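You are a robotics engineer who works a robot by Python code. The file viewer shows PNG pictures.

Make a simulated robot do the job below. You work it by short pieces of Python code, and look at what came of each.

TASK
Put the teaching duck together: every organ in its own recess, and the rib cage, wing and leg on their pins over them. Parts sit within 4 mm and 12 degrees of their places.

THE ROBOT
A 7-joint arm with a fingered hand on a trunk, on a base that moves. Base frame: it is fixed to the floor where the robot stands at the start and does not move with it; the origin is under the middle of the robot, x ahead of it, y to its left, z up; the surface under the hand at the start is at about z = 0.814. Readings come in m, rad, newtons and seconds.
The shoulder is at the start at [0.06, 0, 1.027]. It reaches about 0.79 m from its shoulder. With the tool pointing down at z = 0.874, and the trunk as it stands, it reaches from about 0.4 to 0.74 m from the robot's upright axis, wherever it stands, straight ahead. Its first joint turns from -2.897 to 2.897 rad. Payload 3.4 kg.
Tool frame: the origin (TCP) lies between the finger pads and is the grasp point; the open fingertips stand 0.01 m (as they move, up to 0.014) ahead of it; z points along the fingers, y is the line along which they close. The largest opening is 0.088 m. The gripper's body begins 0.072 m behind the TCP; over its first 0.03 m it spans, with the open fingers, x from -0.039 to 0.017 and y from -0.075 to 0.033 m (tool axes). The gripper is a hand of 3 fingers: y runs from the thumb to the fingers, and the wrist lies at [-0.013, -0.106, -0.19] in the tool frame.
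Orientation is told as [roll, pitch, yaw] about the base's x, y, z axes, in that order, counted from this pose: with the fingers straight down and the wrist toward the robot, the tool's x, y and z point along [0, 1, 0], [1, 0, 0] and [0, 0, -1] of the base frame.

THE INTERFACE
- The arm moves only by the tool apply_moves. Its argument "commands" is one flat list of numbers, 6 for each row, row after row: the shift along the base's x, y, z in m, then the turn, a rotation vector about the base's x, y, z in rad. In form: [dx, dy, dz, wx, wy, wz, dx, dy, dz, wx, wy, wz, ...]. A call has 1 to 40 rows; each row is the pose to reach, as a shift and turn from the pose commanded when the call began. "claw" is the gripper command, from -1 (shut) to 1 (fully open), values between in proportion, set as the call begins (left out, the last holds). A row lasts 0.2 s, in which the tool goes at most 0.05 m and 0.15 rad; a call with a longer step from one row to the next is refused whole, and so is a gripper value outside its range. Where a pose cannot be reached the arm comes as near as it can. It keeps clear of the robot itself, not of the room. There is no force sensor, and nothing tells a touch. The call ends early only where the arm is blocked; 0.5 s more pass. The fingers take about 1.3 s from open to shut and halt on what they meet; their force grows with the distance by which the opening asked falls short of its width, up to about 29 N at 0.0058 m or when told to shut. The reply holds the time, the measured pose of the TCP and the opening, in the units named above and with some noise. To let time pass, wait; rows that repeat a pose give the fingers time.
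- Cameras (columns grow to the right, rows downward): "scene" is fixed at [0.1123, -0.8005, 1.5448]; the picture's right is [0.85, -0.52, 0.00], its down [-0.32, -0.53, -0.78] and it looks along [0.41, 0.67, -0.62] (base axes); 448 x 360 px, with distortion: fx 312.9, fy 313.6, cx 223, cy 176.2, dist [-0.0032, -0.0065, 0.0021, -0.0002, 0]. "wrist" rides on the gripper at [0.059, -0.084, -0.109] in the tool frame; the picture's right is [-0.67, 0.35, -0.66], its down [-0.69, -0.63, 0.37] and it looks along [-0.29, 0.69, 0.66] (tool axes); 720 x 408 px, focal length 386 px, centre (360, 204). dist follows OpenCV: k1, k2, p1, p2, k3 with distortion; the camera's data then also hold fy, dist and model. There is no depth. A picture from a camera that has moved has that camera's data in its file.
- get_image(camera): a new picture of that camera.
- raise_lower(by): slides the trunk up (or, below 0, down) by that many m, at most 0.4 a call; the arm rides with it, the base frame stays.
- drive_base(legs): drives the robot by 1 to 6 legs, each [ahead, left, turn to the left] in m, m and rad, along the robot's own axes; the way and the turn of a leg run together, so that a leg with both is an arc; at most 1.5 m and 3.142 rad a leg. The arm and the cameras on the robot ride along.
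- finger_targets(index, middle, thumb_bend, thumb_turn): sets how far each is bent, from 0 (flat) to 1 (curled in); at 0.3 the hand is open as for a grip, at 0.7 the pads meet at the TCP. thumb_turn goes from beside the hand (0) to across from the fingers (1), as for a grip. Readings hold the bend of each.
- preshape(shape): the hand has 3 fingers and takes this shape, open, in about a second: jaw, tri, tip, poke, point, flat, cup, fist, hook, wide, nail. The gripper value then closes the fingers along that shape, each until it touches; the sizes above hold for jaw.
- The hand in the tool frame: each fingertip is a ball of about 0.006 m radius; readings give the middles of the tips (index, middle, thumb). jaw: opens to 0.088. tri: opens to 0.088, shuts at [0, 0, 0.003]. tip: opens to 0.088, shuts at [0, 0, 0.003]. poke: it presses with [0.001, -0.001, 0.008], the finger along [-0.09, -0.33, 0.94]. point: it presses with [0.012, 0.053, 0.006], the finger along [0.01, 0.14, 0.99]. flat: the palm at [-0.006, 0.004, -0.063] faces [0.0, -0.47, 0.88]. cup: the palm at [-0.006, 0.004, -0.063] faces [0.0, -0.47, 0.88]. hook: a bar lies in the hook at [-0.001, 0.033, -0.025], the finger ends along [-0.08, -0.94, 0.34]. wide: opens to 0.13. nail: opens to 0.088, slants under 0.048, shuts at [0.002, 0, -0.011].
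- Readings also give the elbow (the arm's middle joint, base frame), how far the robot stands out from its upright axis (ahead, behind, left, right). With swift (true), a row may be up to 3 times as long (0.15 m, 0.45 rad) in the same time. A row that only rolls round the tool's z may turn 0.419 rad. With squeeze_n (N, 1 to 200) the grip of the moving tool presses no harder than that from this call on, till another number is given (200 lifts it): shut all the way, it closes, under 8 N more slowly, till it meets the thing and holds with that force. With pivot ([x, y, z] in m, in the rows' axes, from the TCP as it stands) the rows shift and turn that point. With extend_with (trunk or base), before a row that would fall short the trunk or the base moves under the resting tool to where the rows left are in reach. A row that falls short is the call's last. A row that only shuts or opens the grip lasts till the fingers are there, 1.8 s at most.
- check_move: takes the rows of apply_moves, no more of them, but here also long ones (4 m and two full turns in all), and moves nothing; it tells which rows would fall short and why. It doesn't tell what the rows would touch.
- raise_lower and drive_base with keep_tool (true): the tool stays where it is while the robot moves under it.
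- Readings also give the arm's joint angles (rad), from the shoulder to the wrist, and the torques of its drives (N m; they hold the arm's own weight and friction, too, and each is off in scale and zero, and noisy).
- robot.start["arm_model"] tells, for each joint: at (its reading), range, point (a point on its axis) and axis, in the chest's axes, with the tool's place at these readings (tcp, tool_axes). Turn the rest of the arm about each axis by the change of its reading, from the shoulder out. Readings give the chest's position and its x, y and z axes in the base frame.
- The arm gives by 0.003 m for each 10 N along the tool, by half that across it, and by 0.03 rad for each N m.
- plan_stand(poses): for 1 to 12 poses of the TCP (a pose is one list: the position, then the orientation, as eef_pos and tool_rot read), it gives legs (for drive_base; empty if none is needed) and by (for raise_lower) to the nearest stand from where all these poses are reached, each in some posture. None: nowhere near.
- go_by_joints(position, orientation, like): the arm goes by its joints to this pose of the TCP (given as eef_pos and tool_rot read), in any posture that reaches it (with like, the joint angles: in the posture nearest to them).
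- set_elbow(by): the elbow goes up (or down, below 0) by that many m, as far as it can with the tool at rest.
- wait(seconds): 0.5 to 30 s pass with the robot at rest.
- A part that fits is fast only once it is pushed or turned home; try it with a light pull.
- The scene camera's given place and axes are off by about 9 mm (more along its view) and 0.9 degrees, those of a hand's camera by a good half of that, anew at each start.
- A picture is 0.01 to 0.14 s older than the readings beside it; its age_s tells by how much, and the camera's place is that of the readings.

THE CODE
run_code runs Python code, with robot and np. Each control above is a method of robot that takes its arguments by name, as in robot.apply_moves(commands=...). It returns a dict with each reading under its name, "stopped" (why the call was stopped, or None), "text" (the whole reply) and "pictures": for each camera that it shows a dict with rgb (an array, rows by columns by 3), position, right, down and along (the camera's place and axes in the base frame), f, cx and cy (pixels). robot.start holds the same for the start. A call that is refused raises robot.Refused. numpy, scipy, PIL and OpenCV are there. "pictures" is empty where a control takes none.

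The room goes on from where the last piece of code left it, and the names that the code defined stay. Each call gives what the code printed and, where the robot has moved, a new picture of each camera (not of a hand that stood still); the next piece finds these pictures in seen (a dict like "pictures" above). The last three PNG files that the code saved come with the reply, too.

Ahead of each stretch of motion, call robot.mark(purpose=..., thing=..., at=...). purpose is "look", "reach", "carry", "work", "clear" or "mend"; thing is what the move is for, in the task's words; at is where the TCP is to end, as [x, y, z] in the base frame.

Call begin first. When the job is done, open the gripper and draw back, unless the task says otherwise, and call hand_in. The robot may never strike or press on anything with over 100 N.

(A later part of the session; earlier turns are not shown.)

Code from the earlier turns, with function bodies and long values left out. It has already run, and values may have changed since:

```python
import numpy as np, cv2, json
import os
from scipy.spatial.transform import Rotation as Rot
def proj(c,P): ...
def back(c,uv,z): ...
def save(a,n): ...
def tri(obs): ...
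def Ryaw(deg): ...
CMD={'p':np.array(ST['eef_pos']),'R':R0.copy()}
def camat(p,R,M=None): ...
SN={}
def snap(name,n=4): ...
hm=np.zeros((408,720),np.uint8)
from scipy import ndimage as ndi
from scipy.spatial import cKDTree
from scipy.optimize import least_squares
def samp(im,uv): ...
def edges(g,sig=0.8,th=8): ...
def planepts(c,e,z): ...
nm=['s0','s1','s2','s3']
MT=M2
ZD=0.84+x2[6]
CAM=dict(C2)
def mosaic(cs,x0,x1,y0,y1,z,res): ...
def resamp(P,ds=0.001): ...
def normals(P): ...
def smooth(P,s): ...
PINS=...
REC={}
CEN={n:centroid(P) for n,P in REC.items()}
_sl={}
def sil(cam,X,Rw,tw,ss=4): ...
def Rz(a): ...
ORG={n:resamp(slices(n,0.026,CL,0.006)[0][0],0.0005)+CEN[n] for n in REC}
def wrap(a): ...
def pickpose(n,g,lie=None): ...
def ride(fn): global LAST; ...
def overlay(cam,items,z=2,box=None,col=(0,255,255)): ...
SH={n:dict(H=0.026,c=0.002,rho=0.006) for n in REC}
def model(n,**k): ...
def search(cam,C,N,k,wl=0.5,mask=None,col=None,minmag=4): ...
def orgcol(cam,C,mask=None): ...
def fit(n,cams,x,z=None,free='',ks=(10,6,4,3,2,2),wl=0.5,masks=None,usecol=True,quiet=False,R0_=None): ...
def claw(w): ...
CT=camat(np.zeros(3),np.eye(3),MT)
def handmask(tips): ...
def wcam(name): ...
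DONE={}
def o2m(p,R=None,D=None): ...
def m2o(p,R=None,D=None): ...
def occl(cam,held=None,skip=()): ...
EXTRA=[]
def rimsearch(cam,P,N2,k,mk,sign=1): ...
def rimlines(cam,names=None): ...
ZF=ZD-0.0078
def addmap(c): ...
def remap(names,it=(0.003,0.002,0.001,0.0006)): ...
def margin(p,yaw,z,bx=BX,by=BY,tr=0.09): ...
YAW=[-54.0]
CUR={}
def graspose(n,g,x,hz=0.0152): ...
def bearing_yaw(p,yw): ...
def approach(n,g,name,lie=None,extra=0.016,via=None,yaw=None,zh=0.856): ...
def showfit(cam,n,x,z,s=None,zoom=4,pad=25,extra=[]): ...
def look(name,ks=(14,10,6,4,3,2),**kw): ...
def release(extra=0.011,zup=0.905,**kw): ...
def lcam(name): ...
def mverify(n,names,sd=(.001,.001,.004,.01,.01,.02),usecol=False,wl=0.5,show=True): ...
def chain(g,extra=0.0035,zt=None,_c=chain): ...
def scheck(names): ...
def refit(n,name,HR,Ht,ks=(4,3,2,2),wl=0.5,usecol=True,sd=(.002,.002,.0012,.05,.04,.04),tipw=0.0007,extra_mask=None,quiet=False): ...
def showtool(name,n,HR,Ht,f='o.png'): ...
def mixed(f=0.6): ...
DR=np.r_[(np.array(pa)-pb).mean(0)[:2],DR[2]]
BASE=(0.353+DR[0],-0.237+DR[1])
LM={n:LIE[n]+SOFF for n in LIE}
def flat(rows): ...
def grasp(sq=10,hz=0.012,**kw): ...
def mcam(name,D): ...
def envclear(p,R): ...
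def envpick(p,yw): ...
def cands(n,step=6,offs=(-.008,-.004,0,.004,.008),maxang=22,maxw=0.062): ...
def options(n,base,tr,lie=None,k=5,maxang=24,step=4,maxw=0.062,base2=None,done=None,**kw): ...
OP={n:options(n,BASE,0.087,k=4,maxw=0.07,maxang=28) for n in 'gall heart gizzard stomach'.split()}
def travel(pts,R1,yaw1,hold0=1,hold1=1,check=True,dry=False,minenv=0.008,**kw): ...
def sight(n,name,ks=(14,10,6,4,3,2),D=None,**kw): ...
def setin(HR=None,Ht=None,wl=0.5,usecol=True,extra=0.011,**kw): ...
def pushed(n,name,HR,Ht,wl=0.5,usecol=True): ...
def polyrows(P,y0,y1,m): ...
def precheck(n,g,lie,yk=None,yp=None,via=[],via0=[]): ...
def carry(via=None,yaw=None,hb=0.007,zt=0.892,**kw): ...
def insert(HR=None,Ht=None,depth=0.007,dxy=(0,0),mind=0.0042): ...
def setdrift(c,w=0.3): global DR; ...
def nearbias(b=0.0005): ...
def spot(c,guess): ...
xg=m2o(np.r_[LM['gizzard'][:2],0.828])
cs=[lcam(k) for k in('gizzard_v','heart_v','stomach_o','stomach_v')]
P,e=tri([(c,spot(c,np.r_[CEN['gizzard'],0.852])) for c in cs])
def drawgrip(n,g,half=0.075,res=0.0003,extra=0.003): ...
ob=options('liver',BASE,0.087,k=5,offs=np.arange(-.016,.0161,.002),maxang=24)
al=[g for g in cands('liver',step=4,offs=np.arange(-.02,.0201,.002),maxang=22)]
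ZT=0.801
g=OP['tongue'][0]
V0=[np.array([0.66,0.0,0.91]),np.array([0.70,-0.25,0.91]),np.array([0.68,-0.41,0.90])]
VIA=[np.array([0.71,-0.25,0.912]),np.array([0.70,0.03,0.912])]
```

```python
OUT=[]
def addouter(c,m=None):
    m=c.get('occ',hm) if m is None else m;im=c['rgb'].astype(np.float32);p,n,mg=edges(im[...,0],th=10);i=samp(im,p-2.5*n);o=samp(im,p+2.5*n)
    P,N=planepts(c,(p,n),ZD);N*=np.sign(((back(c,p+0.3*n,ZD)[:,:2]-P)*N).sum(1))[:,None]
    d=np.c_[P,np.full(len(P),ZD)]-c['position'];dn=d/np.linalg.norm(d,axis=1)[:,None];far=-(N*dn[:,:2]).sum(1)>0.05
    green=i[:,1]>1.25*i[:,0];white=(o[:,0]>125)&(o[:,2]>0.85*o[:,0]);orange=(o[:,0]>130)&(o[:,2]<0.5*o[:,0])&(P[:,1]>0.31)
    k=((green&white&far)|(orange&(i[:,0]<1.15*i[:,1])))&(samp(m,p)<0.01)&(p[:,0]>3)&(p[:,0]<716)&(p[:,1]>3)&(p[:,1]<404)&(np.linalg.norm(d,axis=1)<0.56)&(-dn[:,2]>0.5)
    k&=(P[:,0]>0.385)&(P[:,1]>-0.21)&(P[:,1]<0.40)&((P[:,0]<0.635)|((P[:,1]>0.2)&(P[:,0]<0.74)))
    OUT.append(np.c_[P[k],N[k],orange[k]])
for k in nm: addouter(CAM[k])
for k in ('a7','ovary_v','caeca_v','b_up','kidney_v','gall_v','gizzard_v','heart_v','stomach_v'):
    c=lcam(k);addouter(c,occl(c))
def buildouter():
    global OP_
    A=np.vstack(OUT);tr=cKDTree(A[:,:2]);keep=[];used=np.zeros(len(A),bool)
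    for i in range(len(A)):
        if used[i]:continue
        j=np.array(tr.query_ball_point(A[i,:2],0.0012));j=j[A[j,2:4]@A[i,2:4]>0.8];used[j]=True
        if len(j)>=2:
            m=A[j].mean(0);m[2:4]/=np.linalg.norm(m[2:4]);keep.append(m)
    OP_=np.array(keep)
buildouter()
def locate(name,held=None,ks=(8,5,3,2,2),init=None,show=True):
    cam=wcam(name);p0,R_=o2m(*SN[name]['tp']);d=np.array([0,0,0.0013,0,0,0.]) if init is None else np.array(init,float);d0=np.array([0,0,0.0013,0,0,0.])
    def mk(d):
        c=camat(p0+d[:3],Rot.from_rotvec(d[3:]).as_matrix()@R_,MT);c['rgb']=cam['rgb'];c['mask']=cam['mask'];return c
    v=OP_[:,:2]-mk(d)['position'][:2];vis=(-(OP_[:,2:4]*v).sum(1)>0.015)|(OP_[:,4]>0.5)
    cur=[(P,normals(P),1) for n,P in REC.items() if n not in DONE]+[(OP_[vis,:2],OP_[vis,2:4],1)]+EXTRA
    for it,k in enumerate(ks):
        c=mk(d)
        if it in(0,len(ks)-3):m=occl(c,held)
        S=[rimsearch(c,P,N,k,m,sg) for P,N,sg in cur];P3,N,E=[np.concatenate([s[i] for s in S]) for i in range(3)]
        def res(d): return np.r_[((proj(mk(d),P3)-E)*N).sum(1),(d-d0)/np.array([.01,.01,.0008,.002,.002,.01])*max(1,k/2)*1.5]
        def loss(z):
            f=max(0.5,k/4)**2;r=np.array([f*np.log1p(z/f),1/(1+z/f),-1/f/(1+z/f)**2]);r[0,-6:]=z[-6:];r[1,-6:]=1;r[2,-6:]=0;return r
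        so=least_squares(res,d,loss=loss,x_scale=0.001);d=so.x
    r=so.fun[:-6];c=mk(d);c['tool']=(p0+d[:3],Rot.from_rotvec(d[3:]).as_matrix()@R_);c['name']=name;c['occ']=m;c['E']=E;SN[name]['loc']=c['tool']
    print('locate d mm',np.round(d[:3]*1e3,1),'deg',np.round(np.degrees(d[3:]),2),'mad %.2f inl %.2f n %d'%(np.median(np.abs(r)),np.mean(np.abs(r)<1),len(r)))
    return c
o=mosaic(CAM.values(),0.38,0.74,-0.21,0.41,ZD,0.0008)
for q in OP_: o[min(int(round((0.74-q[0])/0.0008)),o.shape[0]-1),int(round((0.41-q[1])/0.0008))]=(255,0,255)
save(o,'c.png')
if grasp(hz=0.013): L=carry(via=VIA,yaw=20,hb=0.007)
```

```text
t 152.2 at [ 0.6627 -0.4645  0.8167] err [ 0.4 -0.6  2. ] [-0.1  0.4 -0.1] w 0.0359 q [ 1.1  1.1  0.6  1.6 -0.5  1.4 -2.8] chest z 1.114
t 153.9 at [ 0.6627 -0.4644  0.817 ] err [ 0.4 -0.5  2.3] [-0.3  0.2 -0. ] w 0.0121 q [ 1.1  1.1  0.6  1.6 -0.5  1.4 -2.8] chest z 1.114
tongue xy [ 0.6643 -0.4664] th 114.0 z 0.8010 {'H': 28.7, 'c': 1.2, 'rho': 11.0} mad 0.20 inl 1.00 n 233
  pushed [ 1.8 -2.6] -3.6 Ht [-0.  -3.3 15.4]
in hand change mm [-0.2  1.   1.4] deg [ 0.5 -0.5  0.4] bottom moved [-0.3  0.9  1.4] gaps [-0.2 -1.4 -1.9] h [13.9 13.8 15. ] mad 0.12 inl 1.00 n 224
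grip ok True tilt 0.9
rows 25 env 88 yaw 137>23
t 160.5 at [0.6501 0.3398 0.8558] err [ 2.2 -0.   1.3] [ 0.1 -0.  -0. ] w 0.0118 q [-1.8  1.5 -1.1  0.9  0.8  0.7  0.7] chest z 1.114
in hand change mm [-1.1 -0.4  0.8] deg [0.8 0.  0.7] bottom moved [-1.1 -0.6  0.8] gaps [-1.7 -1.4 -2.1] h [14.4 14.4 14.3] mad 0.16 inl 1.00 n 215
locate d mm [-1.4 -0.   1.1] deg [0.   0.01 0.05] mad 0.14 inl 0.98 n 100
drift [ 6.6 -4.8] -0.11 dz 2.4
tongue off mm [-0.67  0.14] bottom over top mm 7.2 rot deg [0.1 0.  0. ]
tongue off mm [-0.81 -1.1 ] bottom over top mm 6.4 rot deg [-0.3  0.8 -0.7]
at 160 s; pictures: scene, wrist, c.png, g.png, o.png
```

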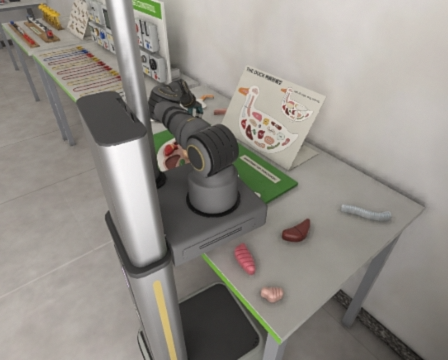

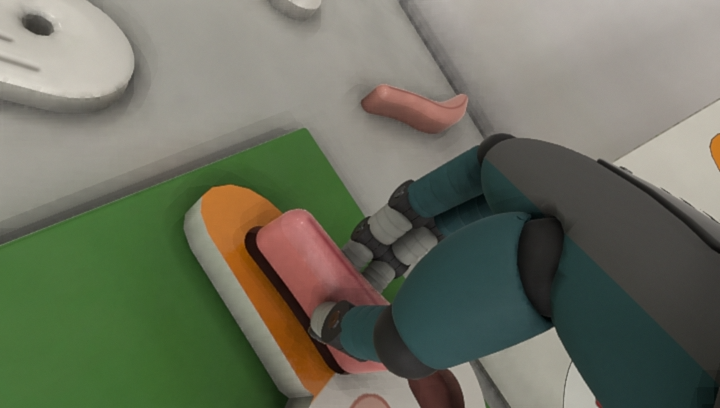

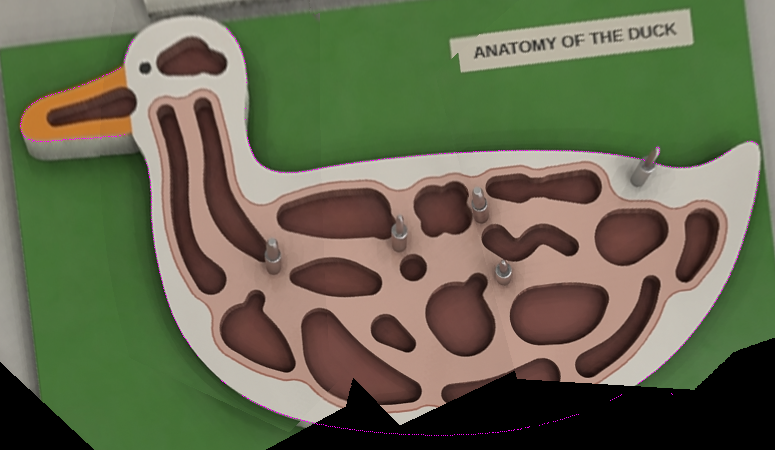

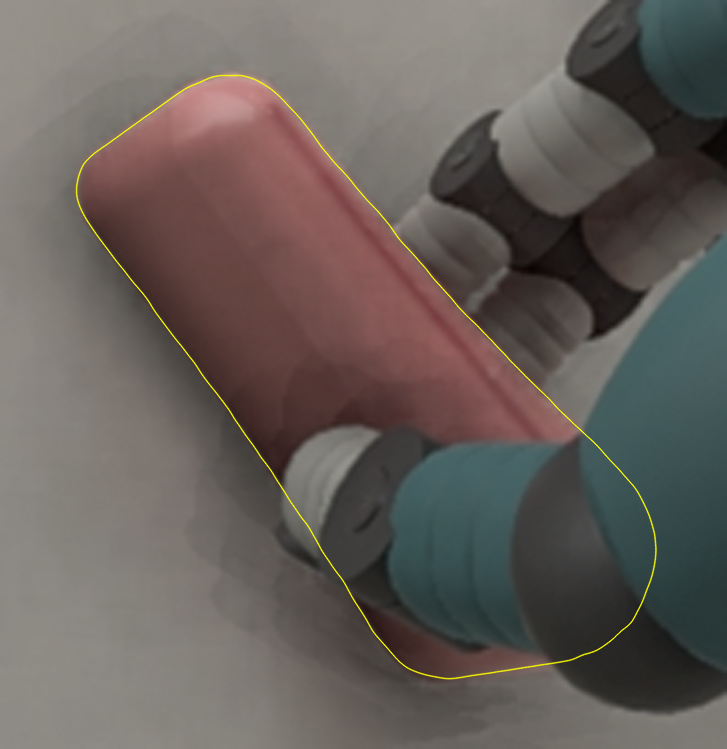

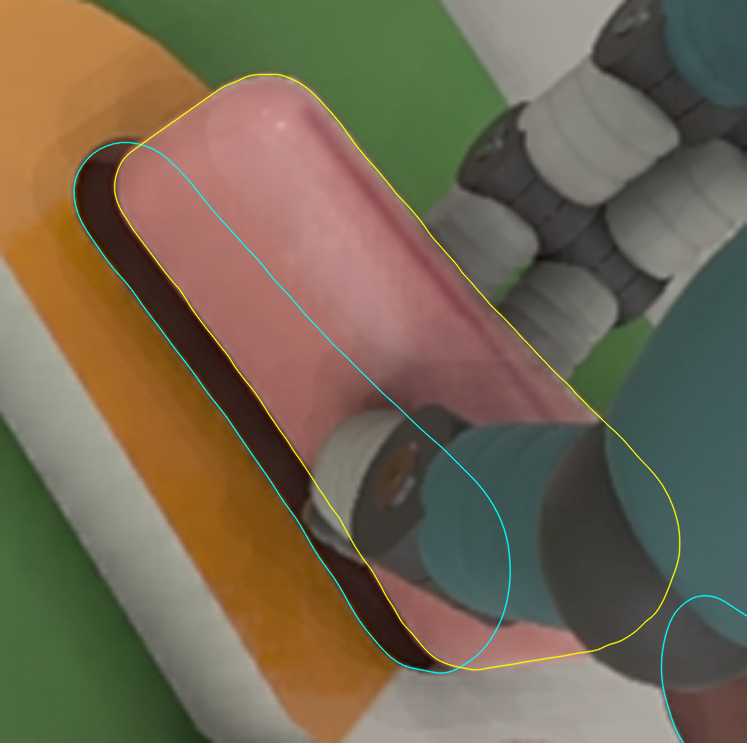

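```python
R1,t1=mixed();L=setin(R1,t1*0.7+CUR['Ht']*0.3,extra=0.011)
OP['windpipe']=options('windpipe',BASE,0.087,k=3,base2=(0.16,-0.04))
OP['windpipe2']=options('windpipe',BASE,0.087,k=3)
```

```text
t 161.6 at [0.6491 0.3398 0.8442] err [ 0.6 -0.8  3.3] [ 0.4  0.4 -0.2] w 0.0115 q [-1.8  1.5 -1.1  0.9  0.8  0.7  0.7] chest z 1.114
locate d mm [-1.  -0.6  1.2] deg [0.   0.01 0.06] mad 0.17 inl 0.98 n 46
tongue off mm [-1.01 -0.61] bottom over top mm -6.2 rot deg [ 0.3  0.3 -0.1]
outline shift px: median 0.6, 20/80% 0.4 0.8, n 68
t 163.1 at [0.6488 0.3396 0.8442] err [ 0.3 -1.   3.3] [ 0.4  0.4 -0.2] w 0.0209 q [-1.8  1.5 -1.1  0.9  0.8  0.7  0.7] chest z 1.114
t 164.6 at [0.6469 0.3401 0.9075] err [-1.6 -0.5  2.5] [ 0.4  0.4 -0.2] w 0.0222 q [-1.8  1.4 -1.1  1.   0.8  0.8  0.7] chest z 1.114
locate d mm [-1.1 -0.4  1.3] deg [-0.   -0.    0.19] mad 0.11 inl 0.94 n 81
seat tongue mm [-1.9 -0.9  1.5] deg [ 0.1 -0.9  1.3] mad 0.14 n 98
windpipe 0 pick 38 place -80 o0 w12 q2 pin43 none50 reach 85/36 env 148 s0.7
windpipe 1 pick -141 place 100 o0 w12 q4 pin54 none50 reach 1/127 env 60 s1.9
windpipe 2 pick 10 place -108 o8 w15 q23 pin44 none50 reach 140/-18 env 136 s7.9
windpipe 0 pick -141 place 100 o0 w12 q4 pin54 none50 reach 1/116 env 60 s1.9
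windpipe 1 pick -169 place 72 o0 w15 q24 pin46 tongu50 reach -45/136 env 40 s9.3
windpipe 2 pick 38 place -80 o0 w12 q2 pin43 none50 reach 85/-78 env 148 s9.6
at 165 s; pictures: scene, wrist, v.png
```

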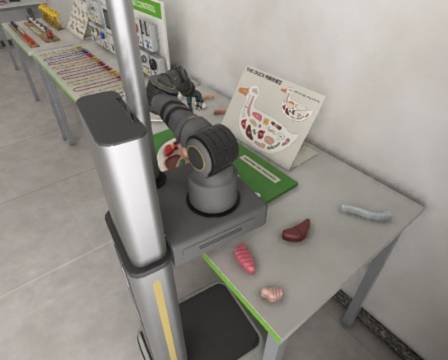

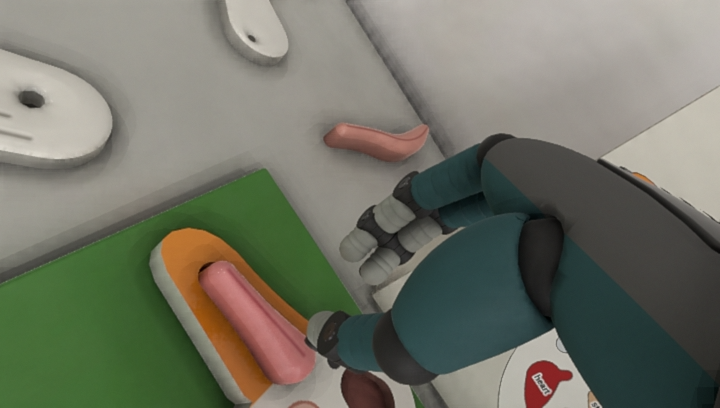

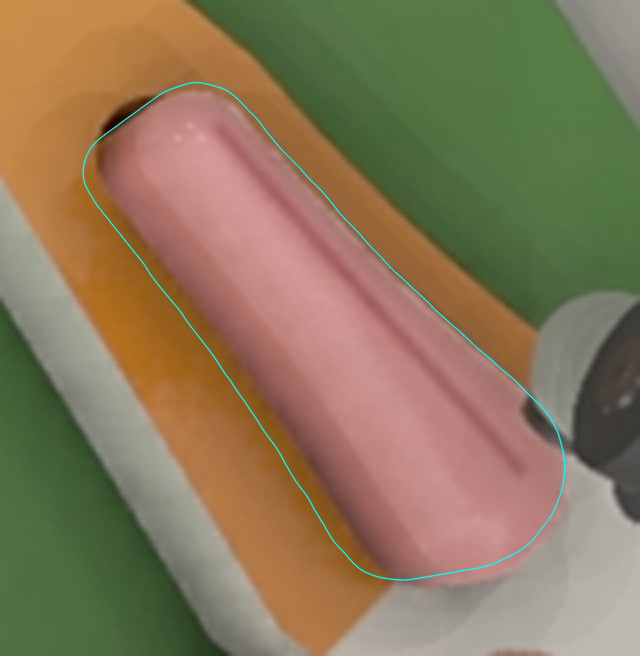

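```python
LIVG=[g for g in cands('liver',step=2,offs=np.arange(-.016,.0001,.002),maxang=20) if g['d']['gall']>0.002 and g['d']['heart']>0.002 and 130<g['a']<175]
LIVG.sort(key=lambda g:g['q']/10+abs(g['off'])/0.008)
for g in LIVG[:4]:print(g['a'],round(g['off']*1e3),np.round(g['ang']),round(g['d']['gall']*1e3,1))
for C in ((0.16,-0.04),(0.13,-0.03),(0.13,0.02)):
    print(C)
    for n in 'brain lung'.split(): options(n,C,0.087,k=2)
    g=LIVG[0];p,yw=pickpose('liver',g,LM['liver']);print('liver',yw,margin(p,yw,0.817,*C,0.087),margin(g['c'],g['a'],0.842,*C,0.087))
    g=OP['windpipe'][0];print('windpipe',margin(g['c'],g['a'],0.842,*C,0.087))
Lo,Lv=lcam('tongue_o'),lcam('tongue_v')
for L_ in(Lo,Lv): L_['position']=L_['position']-[0,0,0.0013]
best=[]
for a in range(0,360,20):
    c0=back(Lo,np.array([415,110.]),0.812);x,z,s=fit('gullet',[Lo,Lv],[c0[0],c0[1],np.radians(a)],ks=(16,12,8,6,4,3),quiet=True)
    C_,N_,_=sil(Lo,model('gullet'),Rz(x[2]),np.r_[x[:2],ZT]);E,ok,b=search(Lo,C_,N_,3,0.5,None,orgcol(Lo,C_));best.append((np.mean(ok&(np.linalg.norm(E-C_,axis=1)<1)),*x))
best.sort(reverse=True);print(np.round(best[:3],3))
x,z,s=fit('gullet',[Lo,Lv],best[0][1:],free='H',ks=(3,2,2));LM['gullet']=x;save(showfit(Lo,'gullet',x,z,s,zoom=6),'o.png')
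```

```text
154 -8 [  1. -16.  16.] 2.0
160 -6 [ -1. -18.  19.] 3.3
148 -12 [ -3. -21.  12.] 2.4
156 -8 [ -0. -22.  18.] 3.0
(0.16, -0.04)
brain 0 pick -106 place 20 o0 w28 q9 pin134 tongu45 reach 135/106 env 43 s1.6
brain 1 pick -134 place -8 o0 w28 q17 pin140 tongu32 reach 92/86 env 42 s2.5
lung 0 pick 175 place 4 o0 w37 q3 pin32 stoma-3 reach 84/56 env 169 s3.8
lung 1 pick -13 place 176 o0 w38 q5 pin27 stoma-3 reach 99/53 env 150 s4.2
liver 282.88950134000316 0.11050491677409585 0.020450912274217706
windpipe 0.035904134235556016
(0.13, -0.03)
brain 0 pick -106 place 20 o0 w28 q9 pin134 tongu45 reach 110/86 env 43 s1.6
brain 1 pick -134 place -8 o0 w28 q17 pin140 tongu32 reach 66/69 env 42 s2.5
lung 0 pick 175 place 4 o0 w37 q3 pin32 stoma-3 reach 55/77 env 169 s3.8
lung 1 pick -13 place 176 o0 w38 q5 pin27 stoma-3 reach 119/28 env 150 s4.2
liver 282.88950134000316 0.08042119389049385 0.04928748184841608
windpipe 0.026104417939865582
(0.13, 0.02)
brain 0 pick -106 place 20 o0 w28 q9 pin134 tongu45 reach 71/109 env 43 s1.6
brain 1 pick -134 place -8 o0 w28 q17 pin140 tongu32 reach 28/96 env 42 s2.5
lung 0 pick 175 place 4 o0 w37 q3 pin32 stoma-3 reach 23/56 env 169 s3.8
lung 1 pick -13 place 176 o0 w38 q5 pin27 stoma-3 reach 156/39 env 150 s4.2
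liver 282.88950134000316 0.053890912350358366 0.04910019647962263
windpipe 0.0639399874903155
[[0.956 0.874 0.411 2.596]
 [0.956 0.873 0.411 2.593]
 [0.956 0.873 0.411 2.593]]
gullet xy [0.8734 0.4107] th 148.6 z 0.8010 {'H': 27.7, 'c': 1.2, 'rho': 11.0} mad 0.31 inl 0.96 n 536
at 165 s; pictures: o.png
```

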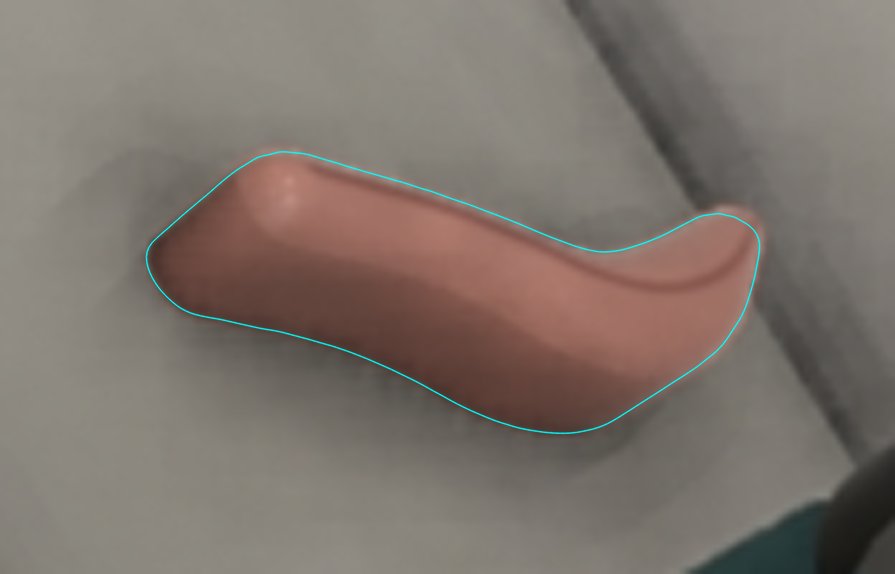

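```python
g=OP['windpipe'][0]
V0=[np.array([0.70,0.05,0.91]),np.array([0.78,-0.2,0.91]),np.array([0.86,-0.37,0.90])]
def approach(n,g,name,lie=None,extra=0.016,via=None,yaw=None,zh=0.855,**kw):
    lie=LM[n] if lie is None else lie
    x=np.r_[m2o(np.r_[lie[:2],0])[:2],lie[2]-DR[2]];p,yw=graspose(n,g,x);yw=bearing_yaw(p,yw) if yaw is None else yaw+wrap(yw-yaw)
    CUR.clear();CUR.update(n=n,g=g,x=x,label=name);robot.mark(purpose='reach',thing=name,at=[float(a) for a in p])
    ph=np.r_[p[:2],zh];d=ph-(via[-1] if via else CMD['p']);d[2]=0;d/=np.linalg.norm(d)
    pts=(via or [np.r_[(ph-d*0.06)[:2],0.90]])+[ph+[0,0,0.012]-d*0.004,ph]
    travel(pts,Ryaw(yw),yw,hold0=0,hold1=1,claw=claw(g['w']+extra))
    return look(n+'_h',**kw)
WK=dict(wl=1.5,usecol=False)
cam=approach('windpipe',g,'windpipe',extra=0.02,via=V0,ks=(10,8,6,4,3,2),**WK)
```

```text
rows 22 env 64 yaw 24>38
t 170.0 at [ 0.8767 -0.4228  0.8567] err [-1.1 -0.3  1.7] [0.1 0.1 0.1] w 0.0291 q [ 0.6  0.9  0.1  1.4 -2.3 -0.8  1.2] chest z 1.1141
windpipe xy [ 0.8815 -0.4213] th 118.6 z 0.8010 {'H': 28.7, 'c': 1.2, 'rho': 11.0} mad 0.18 inl 1.00 n 532
  moved from expected [-0.4 -1.7] -0.2
at 170 s; pictures: scene, wrist, o.png
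```

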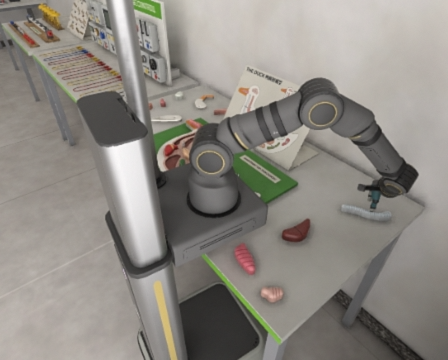

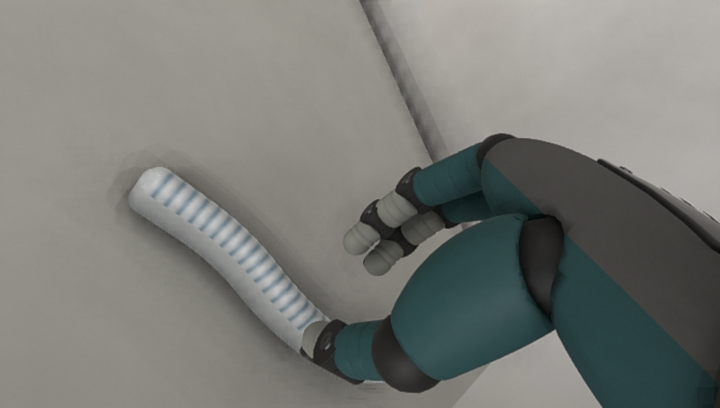

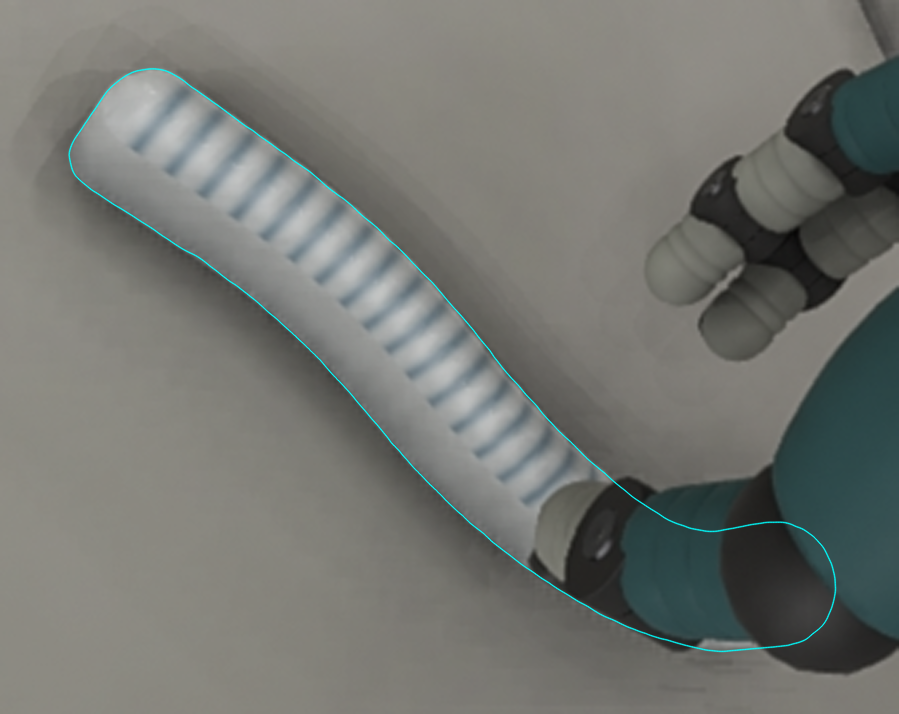

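```python
if grasp(hz=0.0125,sq=12,**WK):
    robot.mark(purpose='carry',thing='windpipe',at=[0.57,0.27,0.845])
    p0=CMD['p'].copy();travel([p0+[0,0,0.045],p0+[-0.03,0.03,0.10]],CMD['R'],YAW[0],hold0=0,hold1=0)
    snap('windpipe_l');R1,t1=refit('windpipe','windpipe_l',CUR['HR'],CUR['Ht'],ks=(6,4,3,2,2),sd=(.0015,.0015,.0015,.04,.05,.03),**WK);CUR.update(HR=R1,Ht=t1)
    showtool('windpipe_l','windpipe',R1,t1,'o.png')
    r=ride(lambda:robot.drive_base(legs=[[-0.19,0.025,0],[-0.037,0.215,0]]))
```

```text
t 171.2 at [ 0.8785 -0.4246  0.8175] err [ 0.2 -0.6  2.7] [0.3 0.1 0. ] w 0.0291 q [ 0.6  1.   0.1  1.4 -2.2 -0.7  1.2] chest z 1.1141
t 172.7 at [ 0.8784 -0.4245  0.8176] err [ 0.1 -0.5  2.8] [0.3 0.1 0. ] w 0.0065 q [ 0.6  1.   0.1  1.4 -2.2 -0.7  1.2] chest z 1.1141
windpipe xy [ 0.8812 -0.4217] th 117.5 z 0.8010 {'H': 25.3, 'c': 1.2, 'rho': 6.0} mad 0.19 inl 0.98 n 507
  pushed [-0.3 -0.5] -1.1 Ht [-0.3  4.  15.8]
in hand change mm [-0.1  0.6  0.8] deg [ 0.3  0.5 -0.4] bottom moved [0.1 0.5 0.8] gaps [-1.9 -1.1 -2.3] h [13.2 12.3 13.5] mad 0.17 inl 0.99 n 509
grip ok True tilt 0.4
rows 6 env 148 yaw 38>38
t 174.3 at [ 0.8495 -0.3935  0.9181] err [1.2 0.5 3.3] [ 0.2 -0.   0. ] w 0.0058 q [ 0.6  0.7  0.1  1.7 -2.3 -0.8  1.2] chest z 1.1143
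in hand change mm [-0.2  0.1  0.8] deg [0.  1.  0.1] bottom moved [0.  0.1 0.8] gaps [-2.1 -0.3 -2.1] h [13.9 13.4 14.3] mad 0.24 inl 0.83 n 508
stopped None t 177.2 base [0.1333, 0.0012, -0.005] chest [ 1.3180e-01 -6.0000e-04  1.1133e+00] -0.0062 tcp [ 0.627  -0.1594  0.9152] err [-0.5 -0.4  1.4] [ 0.19  0.22 -0.12]
at 177 s; pictures: scene, wrist, g.png, o.png
```

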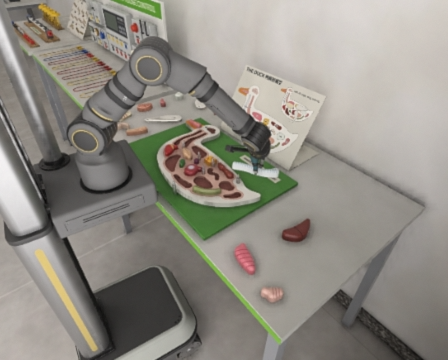

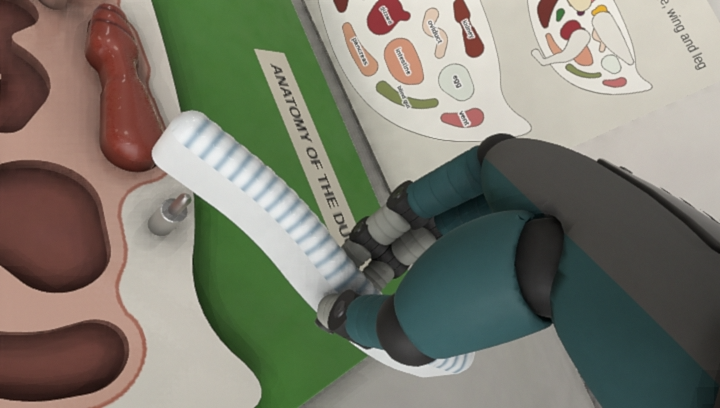

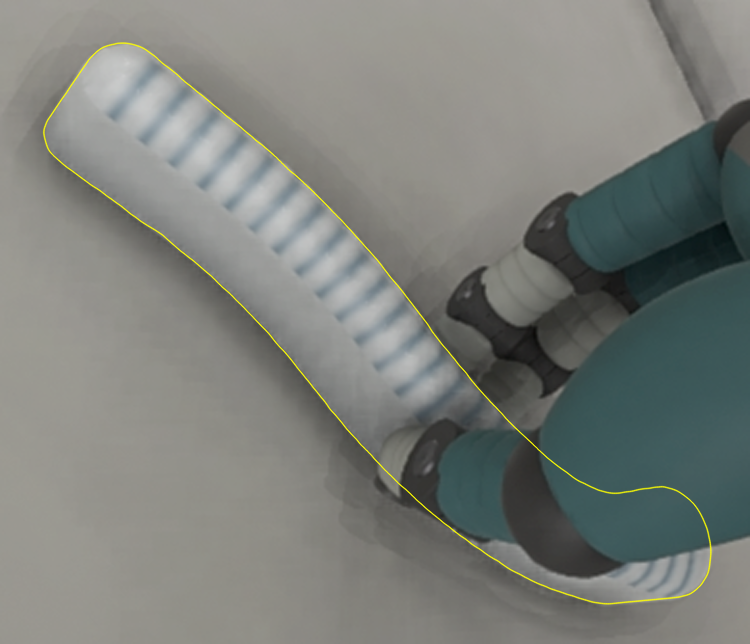

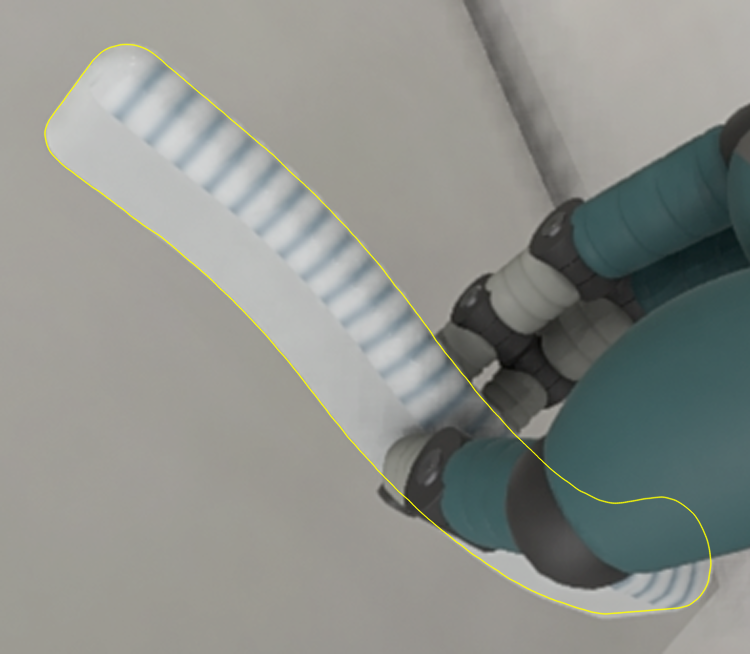

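```python
snap('c0');n='windpipe'
R1,t1=refit(n,'c0',CUR['HR'],CUR['Ht'],ks=(10,8,6,4,3,2,2),sd=(.002,.002,.002,.06,.08,.05),**WK);CUR.update(HR=R1,Ht=t1)
L=locate('c0',(n,R1,t1),ks=(20,14,10,6,4,3,2,2));setdrift(L,0.7);addmap(L)
save(overlay(L,rimlines(L)+[(sil(CT,model(n),R1,t1)[0],(255,255,0))],2.5,(0,60,500,408)),'o.png')
```

```text
in hand change mm [-0.3 -0.3 -0.3] deg [ 1.1  0.5 -1.8] bottom moved [-0.1 -0.6 -0.2] gaps [-1.8 -1.7 -1.9] h [14.2 13.4 14. ] mad 0.18 inl 0.97 n 510
locate d mm [-6.1  5.1  1.8] deg [ 0.04 -0.09  0.24] mad 0.40 inl 0.98 n 386
drift [-0.   0.7] -0.01 dz 3.3
at 177 s; pictures: o.png
```

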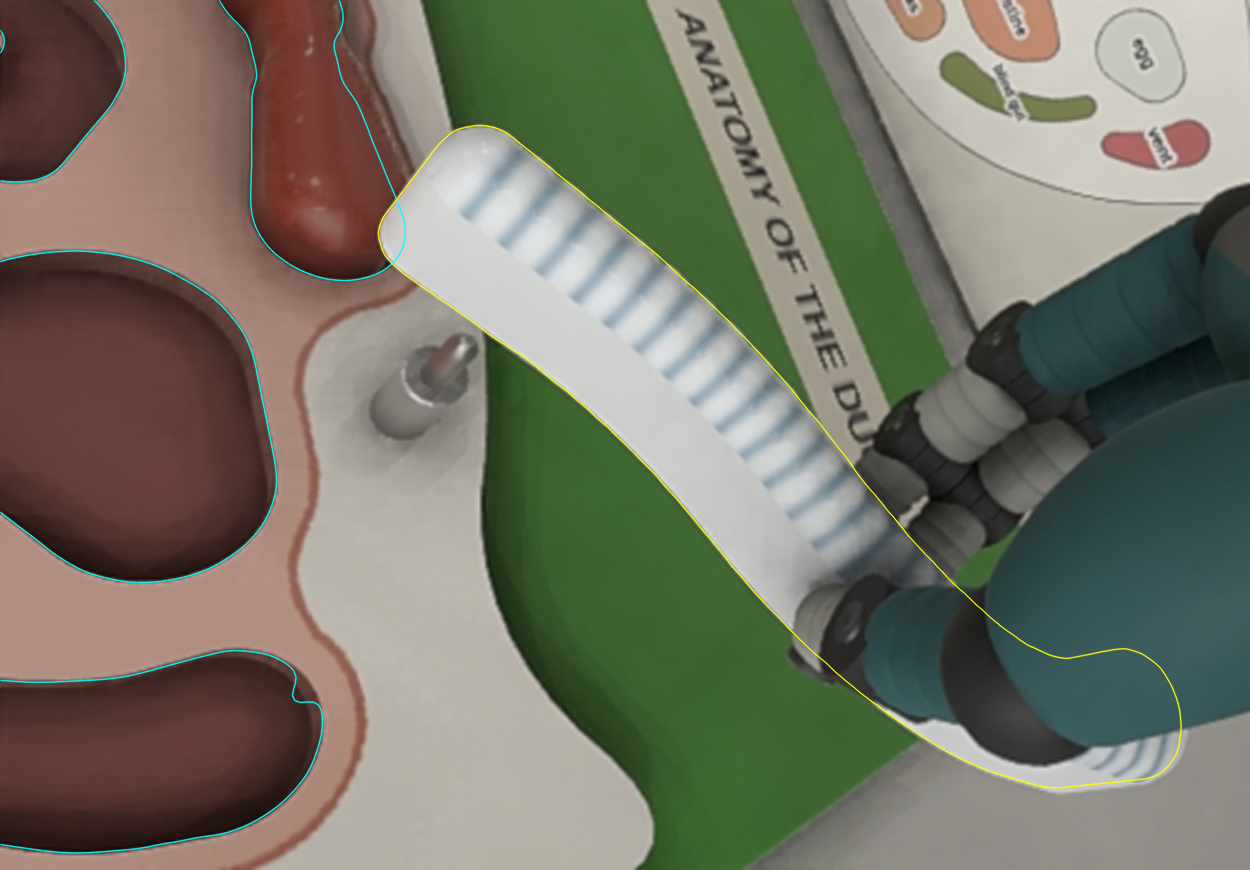

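```python
def refit(n,name,HR,Ht,ks=(4,3,2,2),wl=0.5,usecol=True,sd=(.002,.002,.0012,.05,.04,.04),tipw=0.0007,extra_mask=None,quiet=False):
    cam=dict(CT);cam['rgb']=SN[name]['rgb'];tips=np.array(SN[name]['read']['fingertips']);mk=handmask(tips);X=model(n);d=np.zeros(7)
    if extra_mask is not None:mk=mk|extra_mask
    O=X[0][:,:2];tr=cKDTree(O);NO=normals(O);s=SH[n]
    def pose(d):
        Q=Rot.from_rotvec(d[3:6]).as_matrix();g=np.array([0,0,0.003]);return Q@HR,Q@(Ht-g)+g+d[:3]
    def gaps(R,t):
        T=(tips-t)@R;_,i=tr.query(T[:,:2]);a=((T[:,:2]-O[i])*NO[i]).sum(1);return np.hypot(a+s['rho'],np.maximum(T[:,2]-(s['H']-s['rho']),0))-s['rho']-0.006,T[:,2]
    for k in ks:
        R,t=pose(d);C,N,XS=sil(cam,X,R,t);E,ok,b=search(cam,C,N,k+0.5,wl,mk,orgcol(cam,C,mk) if usecol else None);E=E-(C-proj(cam,XS@R.T+t))
        dens=np.array([len(a) for a in cKDTree(XS[ok]).query_ball_point(XS[ok],0.035)]);w=np.r_[np.clip(np.median(dens)/dens,0.5,3)*0.5,np.ones(8)]
        def res(d):
            R,t=pose(d);g=gaps(R,t)[0]
            return np.r_[((proj(cam,XS[ok]@R.T+t)-E[ok])*N[ok]).sum(1)+d[6]*1000,d/np.r_[sd,0.00015],(min(g[0],g[1])-g[2])/tipw]
        def loss(z):
            f=max(0.9,k/3)**2;r=np.array([f*np.log1p(z/f),1/(1+z/f),-1/f/(1+z/f)**2]);r[0,-8:]=z[-8:];r[1,-8:]=1;r[2,-8:]=0;return r*w
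        so=least_squares(res,d,loss=loss,x_scale=0.001);d=so.x
    r=so.fun[:-8];R,t=pose(d);g,h=gaps(R,t)
    if not quiet:print('in hand change mm',np.round(d[:3]*1e3,1),'deg',np.round(np.degrees(d[3:6]),1),'grow px %.1f'%(d[6]*1e3),'bottom moved',np.round((t-Ht)*1e3,1),'gaps',np.round(g*1e3,1),'h',np.round(h*1e3,1),'mad %.2f inl %.2f n %d'%(np.median(np.abs(r)),np.mean(np.abs(r)<1),len(r)))
    return R,t
R1,t1=refit(n,'c0',CUR['HR'],CUR['Ht'],ks=(4,3,2,2),sd=(.002,.002,.002,.06,.08,.05),**WK);CUR.update(HR=R1,Ht=t1);showtool('c0',n,R1,t1,'g.png')
L=carry(yaw=-80,hb=0.007,**WK)
```

```text
in hand change mm [0.1 0.1 0.1] deg [ 0.1 -0.2  0.1] grow px 0.0 bottom moved [0.  0.1 0.1] gaps [-1.9 -1.8 -1.8] h [14.3 13.4 14.1] mad 0.18 inl 0.97 n 511
rows 20 env 182 yaw 38>-80
t 182.7 at [0.5727 0.2678 0.8578] err [-0.7  2.7  2.9] [ 0.2 -0.2 -0.2] w 0.0058 q [-1.3  1.3 -1.   1.1  0.4  1.4  2. ] chest z 1.1139
in hand change mm [ 0.2 -0.5 -0.4] deg [-0.4 -0.4  0.9] grow px 0.1 bottom moved [ 0.1 -0.4 -0.5] gaps [-1.5 -2.4 -2.3] h [13.8 13.  13.7] mad 0.19 inl 0.99 n 509
locate d mm [ 0.9 -0.6  2.1] deg [ 0.03  0.06 -0.06] mad 0.25 inl 0.93 n 814
drift [-0.2  1.3] -0.06 dz 3.6
windpipe off mm [0.01 0.63] bottom over top mm 8.4 rot deg [ 0.2 -0.2 -0.2]
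windpipe off mm [0.02 1.01] bottom over top mm 8.9 rot deg [-0.3  0.2 -1. ]
at 183 s; pictures: scene, wrist, g.png, o.png
```

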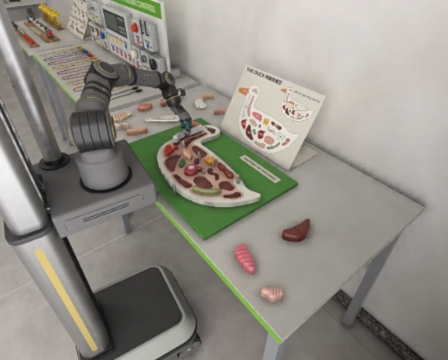

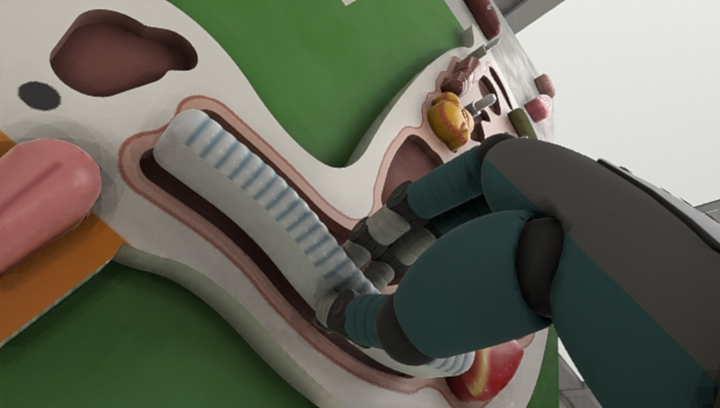

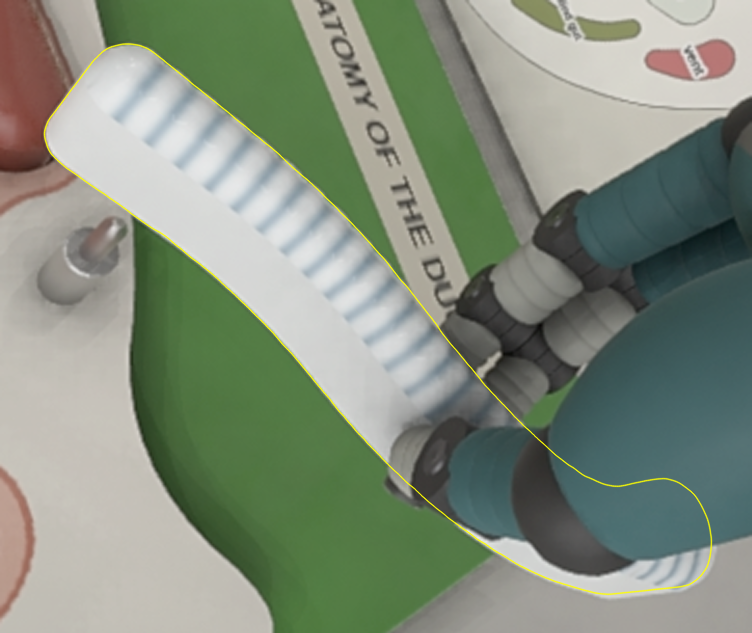

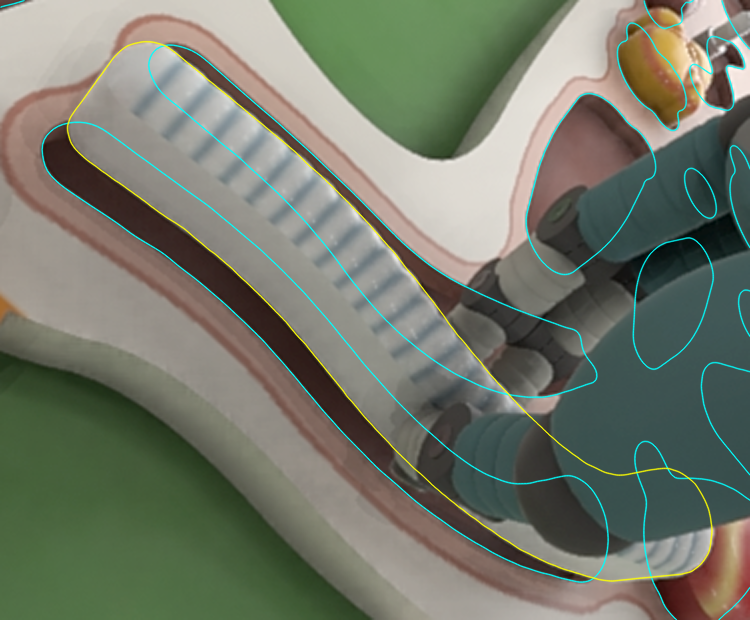

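```python
L2=insert(*mixed(),dxy=nearbias(0.0003));pushed('windpipe','windpipe_i',*CUR['re'],**WK)
```

```text
t 184.0 at [0.5731 0.267  0.8433] err [-0.3  2.6  3.8] [ 0.1 -0.1 -0.1] w 0.0058 q [-1.3  1.4 -1.   1.1  0.4  1.4  2. ] chest z 1.114
locate d mm [-0.  -0.4  1.9] deg [ 0.03 -0.02 -0.1 ] mad 0.25 inl 0.91 n 687
windpipe off mm [0.04 1.18] bottom over top mm -5.8 rot deg [-0.1  0.1 -0.1]
outline shift px: median 0.1, 20/80% -0.3 3.4, n 241
at 184 s; pictures: scene, wrist, o.png
```

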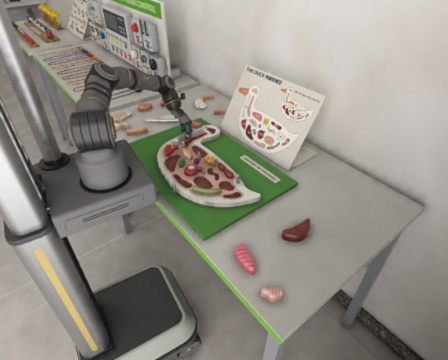

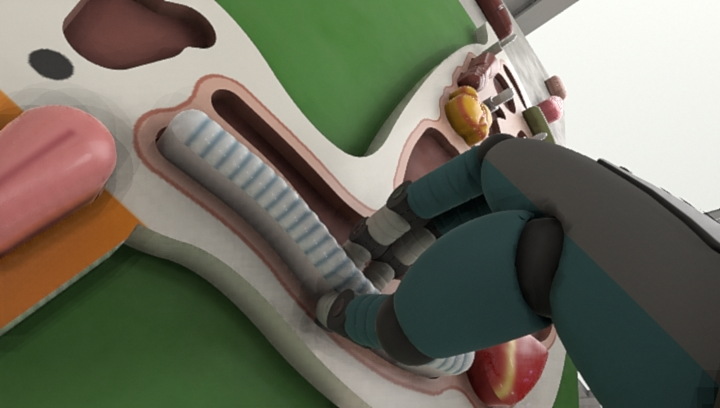

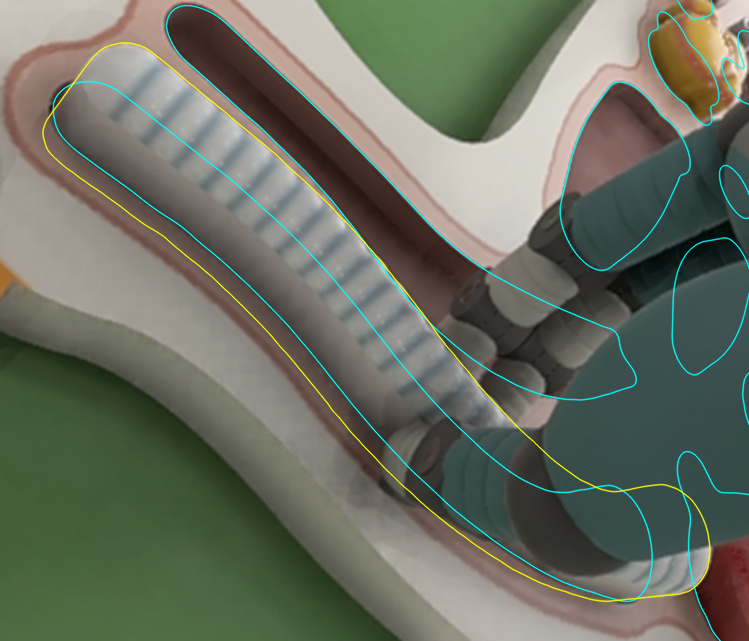

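```python
os.remove('o.png');L=release(extra=0.011,**WK)
mverify('tongue',['tongue_v','windpipe_o','windpipe_i','windpipe_v'],usecol=True)
mverify('heart',['heart_v','stomach_v','windpipe_i','windpipe_v'],usecol=True)
scheck(['brain','lung','liver','egg','cloaca','intestine','oviduct','pancreas'])
BASE=(0.132+DR[0],0.0+DR[1])
for n in 'brain lung'.split(): OP[n]=options(n,BASE,0.087,k=3)
ob=[g for g in cands('lung',step=2,offs=np.arange(-.012,.0121,.002),maxang=16)]
for g in sorted(ob,key=lambda g:-g['d']['stomach']+abs(g['off'])*0.15)[:6]: print(wrap(g['a']),round(g['off']*1e3),round(g['w']*1e3),np.round(g['ang']),round(g['d']['stomach']*1e3,1),round(g['dp']*1e3))
save(np.hstack([drawgrip('lung',g) for g in OP['lung'][:2]]),'c.png')
```

```text
t 185.7 at [0.5732 0.2666 0.8431] err [-0.2  2.2  3.6] [ 0.1 -0.1 -0.1] w 0.021 q [-1.3  1.4 -1.   1.1  0.4  1.4  2. ] chest z 1.1139
t 187.3 at [0.5743 0.265  0.9094] err [0.9 0.6 4.4] [ 0.1 -0.1 -0.1] w 0.0197 q [-1.4  1.2 -1.   1.2  0.4  1.4  1.9] chest z 1.1143
locate d mm [ 0. -1.  1.] deg [ 0.03  0.06 -0.03] mad 0.18 inl 0.96 n 1035
seat windpipe mm [ 0.3 -0.4  0.1] deg [ 0.5 -0.1 -0. ] mad 0.17 n 289
seat tongue mm [-1.7 -1.5  0.6] deg [-0.1  1.3  2.4] mad 0.54 n 511
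seat heart mm [-1.5 -0.1  0.9] deg [ 0.1 -0.7  0.2] mad 0.18 n 288
brain diff 1.3; lung diff 1.5; liver diff 0.9; egg diff 83.0; cloaca diff 3.4; intestine diff 5.2; oviduct diff 10.6; pancreas diff 3.8; 
brain 0 pick -106 place 20 o0 w28 q9 pin134 windp20 reach 87/103 env 43 s1.6
brain 1 pick -134 place -8 o0 w28 q17 pin140 windp9 reach 43/88 env 42 s2.5
brain 2 pick -30 place 96 o0 w51 q20 pin158 tongu12 reach 86/16 env 74 s3.7
lung 0 pick 175 place 4 o0 w37 q3 pin32 stoma-3 reach 37/61 env 169 s3.8
lung 1 pick -13 place 176 o0 w38 q5 pin27 stoma-3 reach 147/37 env 150 s4.2
lung 2 pick 15 place -156 o0 w39 q21 pin12 stoma-5 reach 124/20 env 156 s7.8
20 -10 39 [-13. -18.  16.] 3.9 13
20 -8 39 [-17. -13.  12.] 3.0 15
16 -12 38 [ -7. -15.  11.] 3.6 13
14 -12 38 [ -9. -16.  14.] 3.0 14
16 -10 38 [ -7. -15.   7.] 2.7 15
18 -8 38 [-10. -13.  15.] 2.3 16
at 187 s; pictures: scene, wrist, v.png, c.png
```

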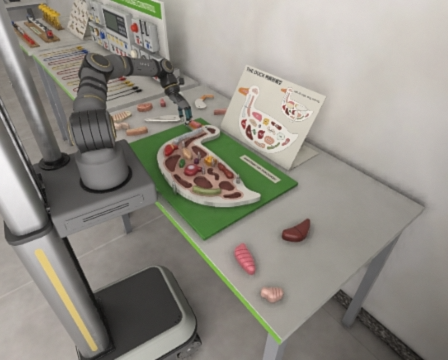

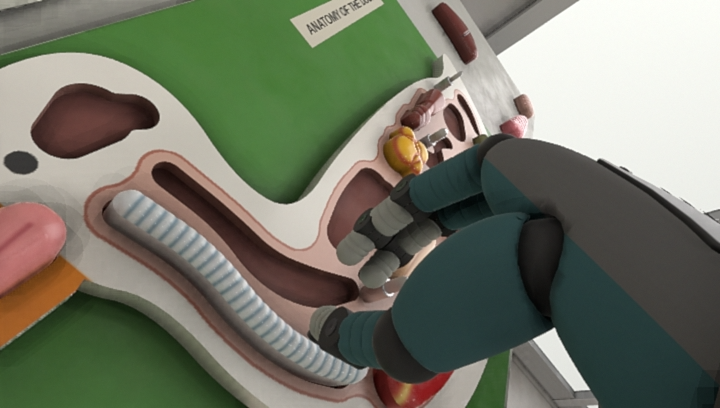

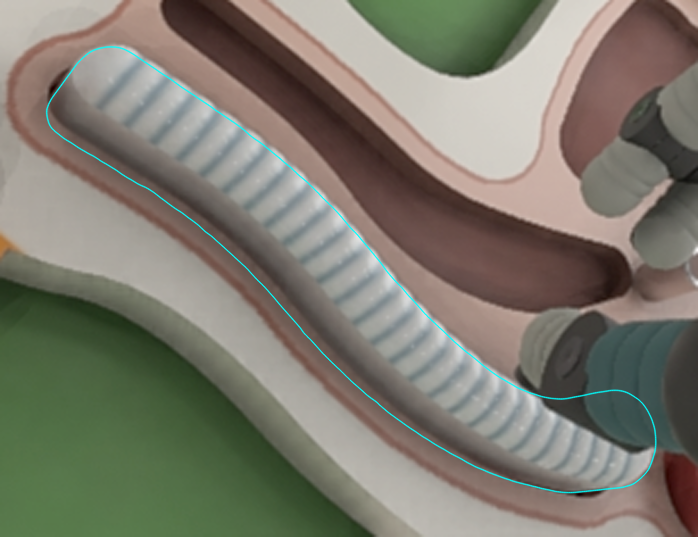

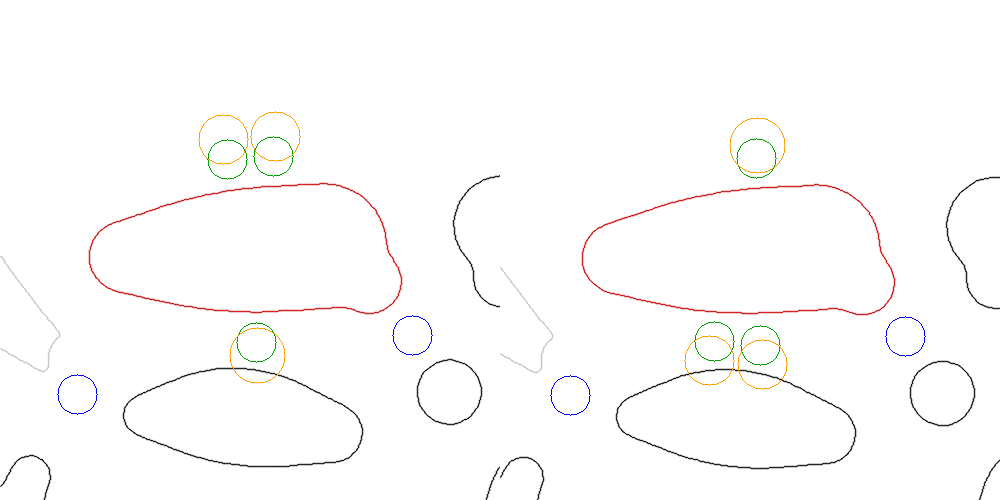

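```python
_sl.clear()
REC['cloaca']=resamp(smooth(REC['cloaca'],3.0));REC['gullet']=resamp(smooth(REC['gullet'],2.5));remap(['cloaca','gullet','brain','lung','liver','egg','oviduct','intestine','pancreas'])
g=min([g for g in ob if g['d']['stomach']>0.0008],key=lambda g:abs(g['off'])/0.006+g['q']/10);print(g['a'],g['off'],g['ang'],g['d']['stomach'])
V0=[np.array([0.53,0.0,0.91]),np.array([0.47,-0.30,0.90])];VIA=[np.array([0.52,-0.12,0.912])]
if precheck('lung',g,LM['lung'],via=VIA,via0=V0):
    cam=approach('lung',g,'lung',extra=0.022,via=V0)
```

```text
20 -0.004 [ -7.01885418 -20.41623464  13.9368375 ] 0.0012590425431085635
lung yaw -79 > -169 > 19 every row is in reach
rows 18 env 204 yaw -79>-168
t 191.4 at [ 0.4468 -0.3585  0.8583] err [-1.3  0.8  3.3] [-0.2 -0.3 -0.2] w 0.0613 q [ 0.1  1.4 -1.1  1.4  0.6  1.3  1.8] chest z 1.1129
lung xy [ 0.4465 -0.3649] th 169.9 z 0.8010 {'H': 26.8, 'c': 1.2, 'rho': 11.0} mad 0.14 inl 1.00 n 441
  moved from expected [-1.2 -2.1] -1.1
at 191 s; pictures: scene, wrist, o.png
```

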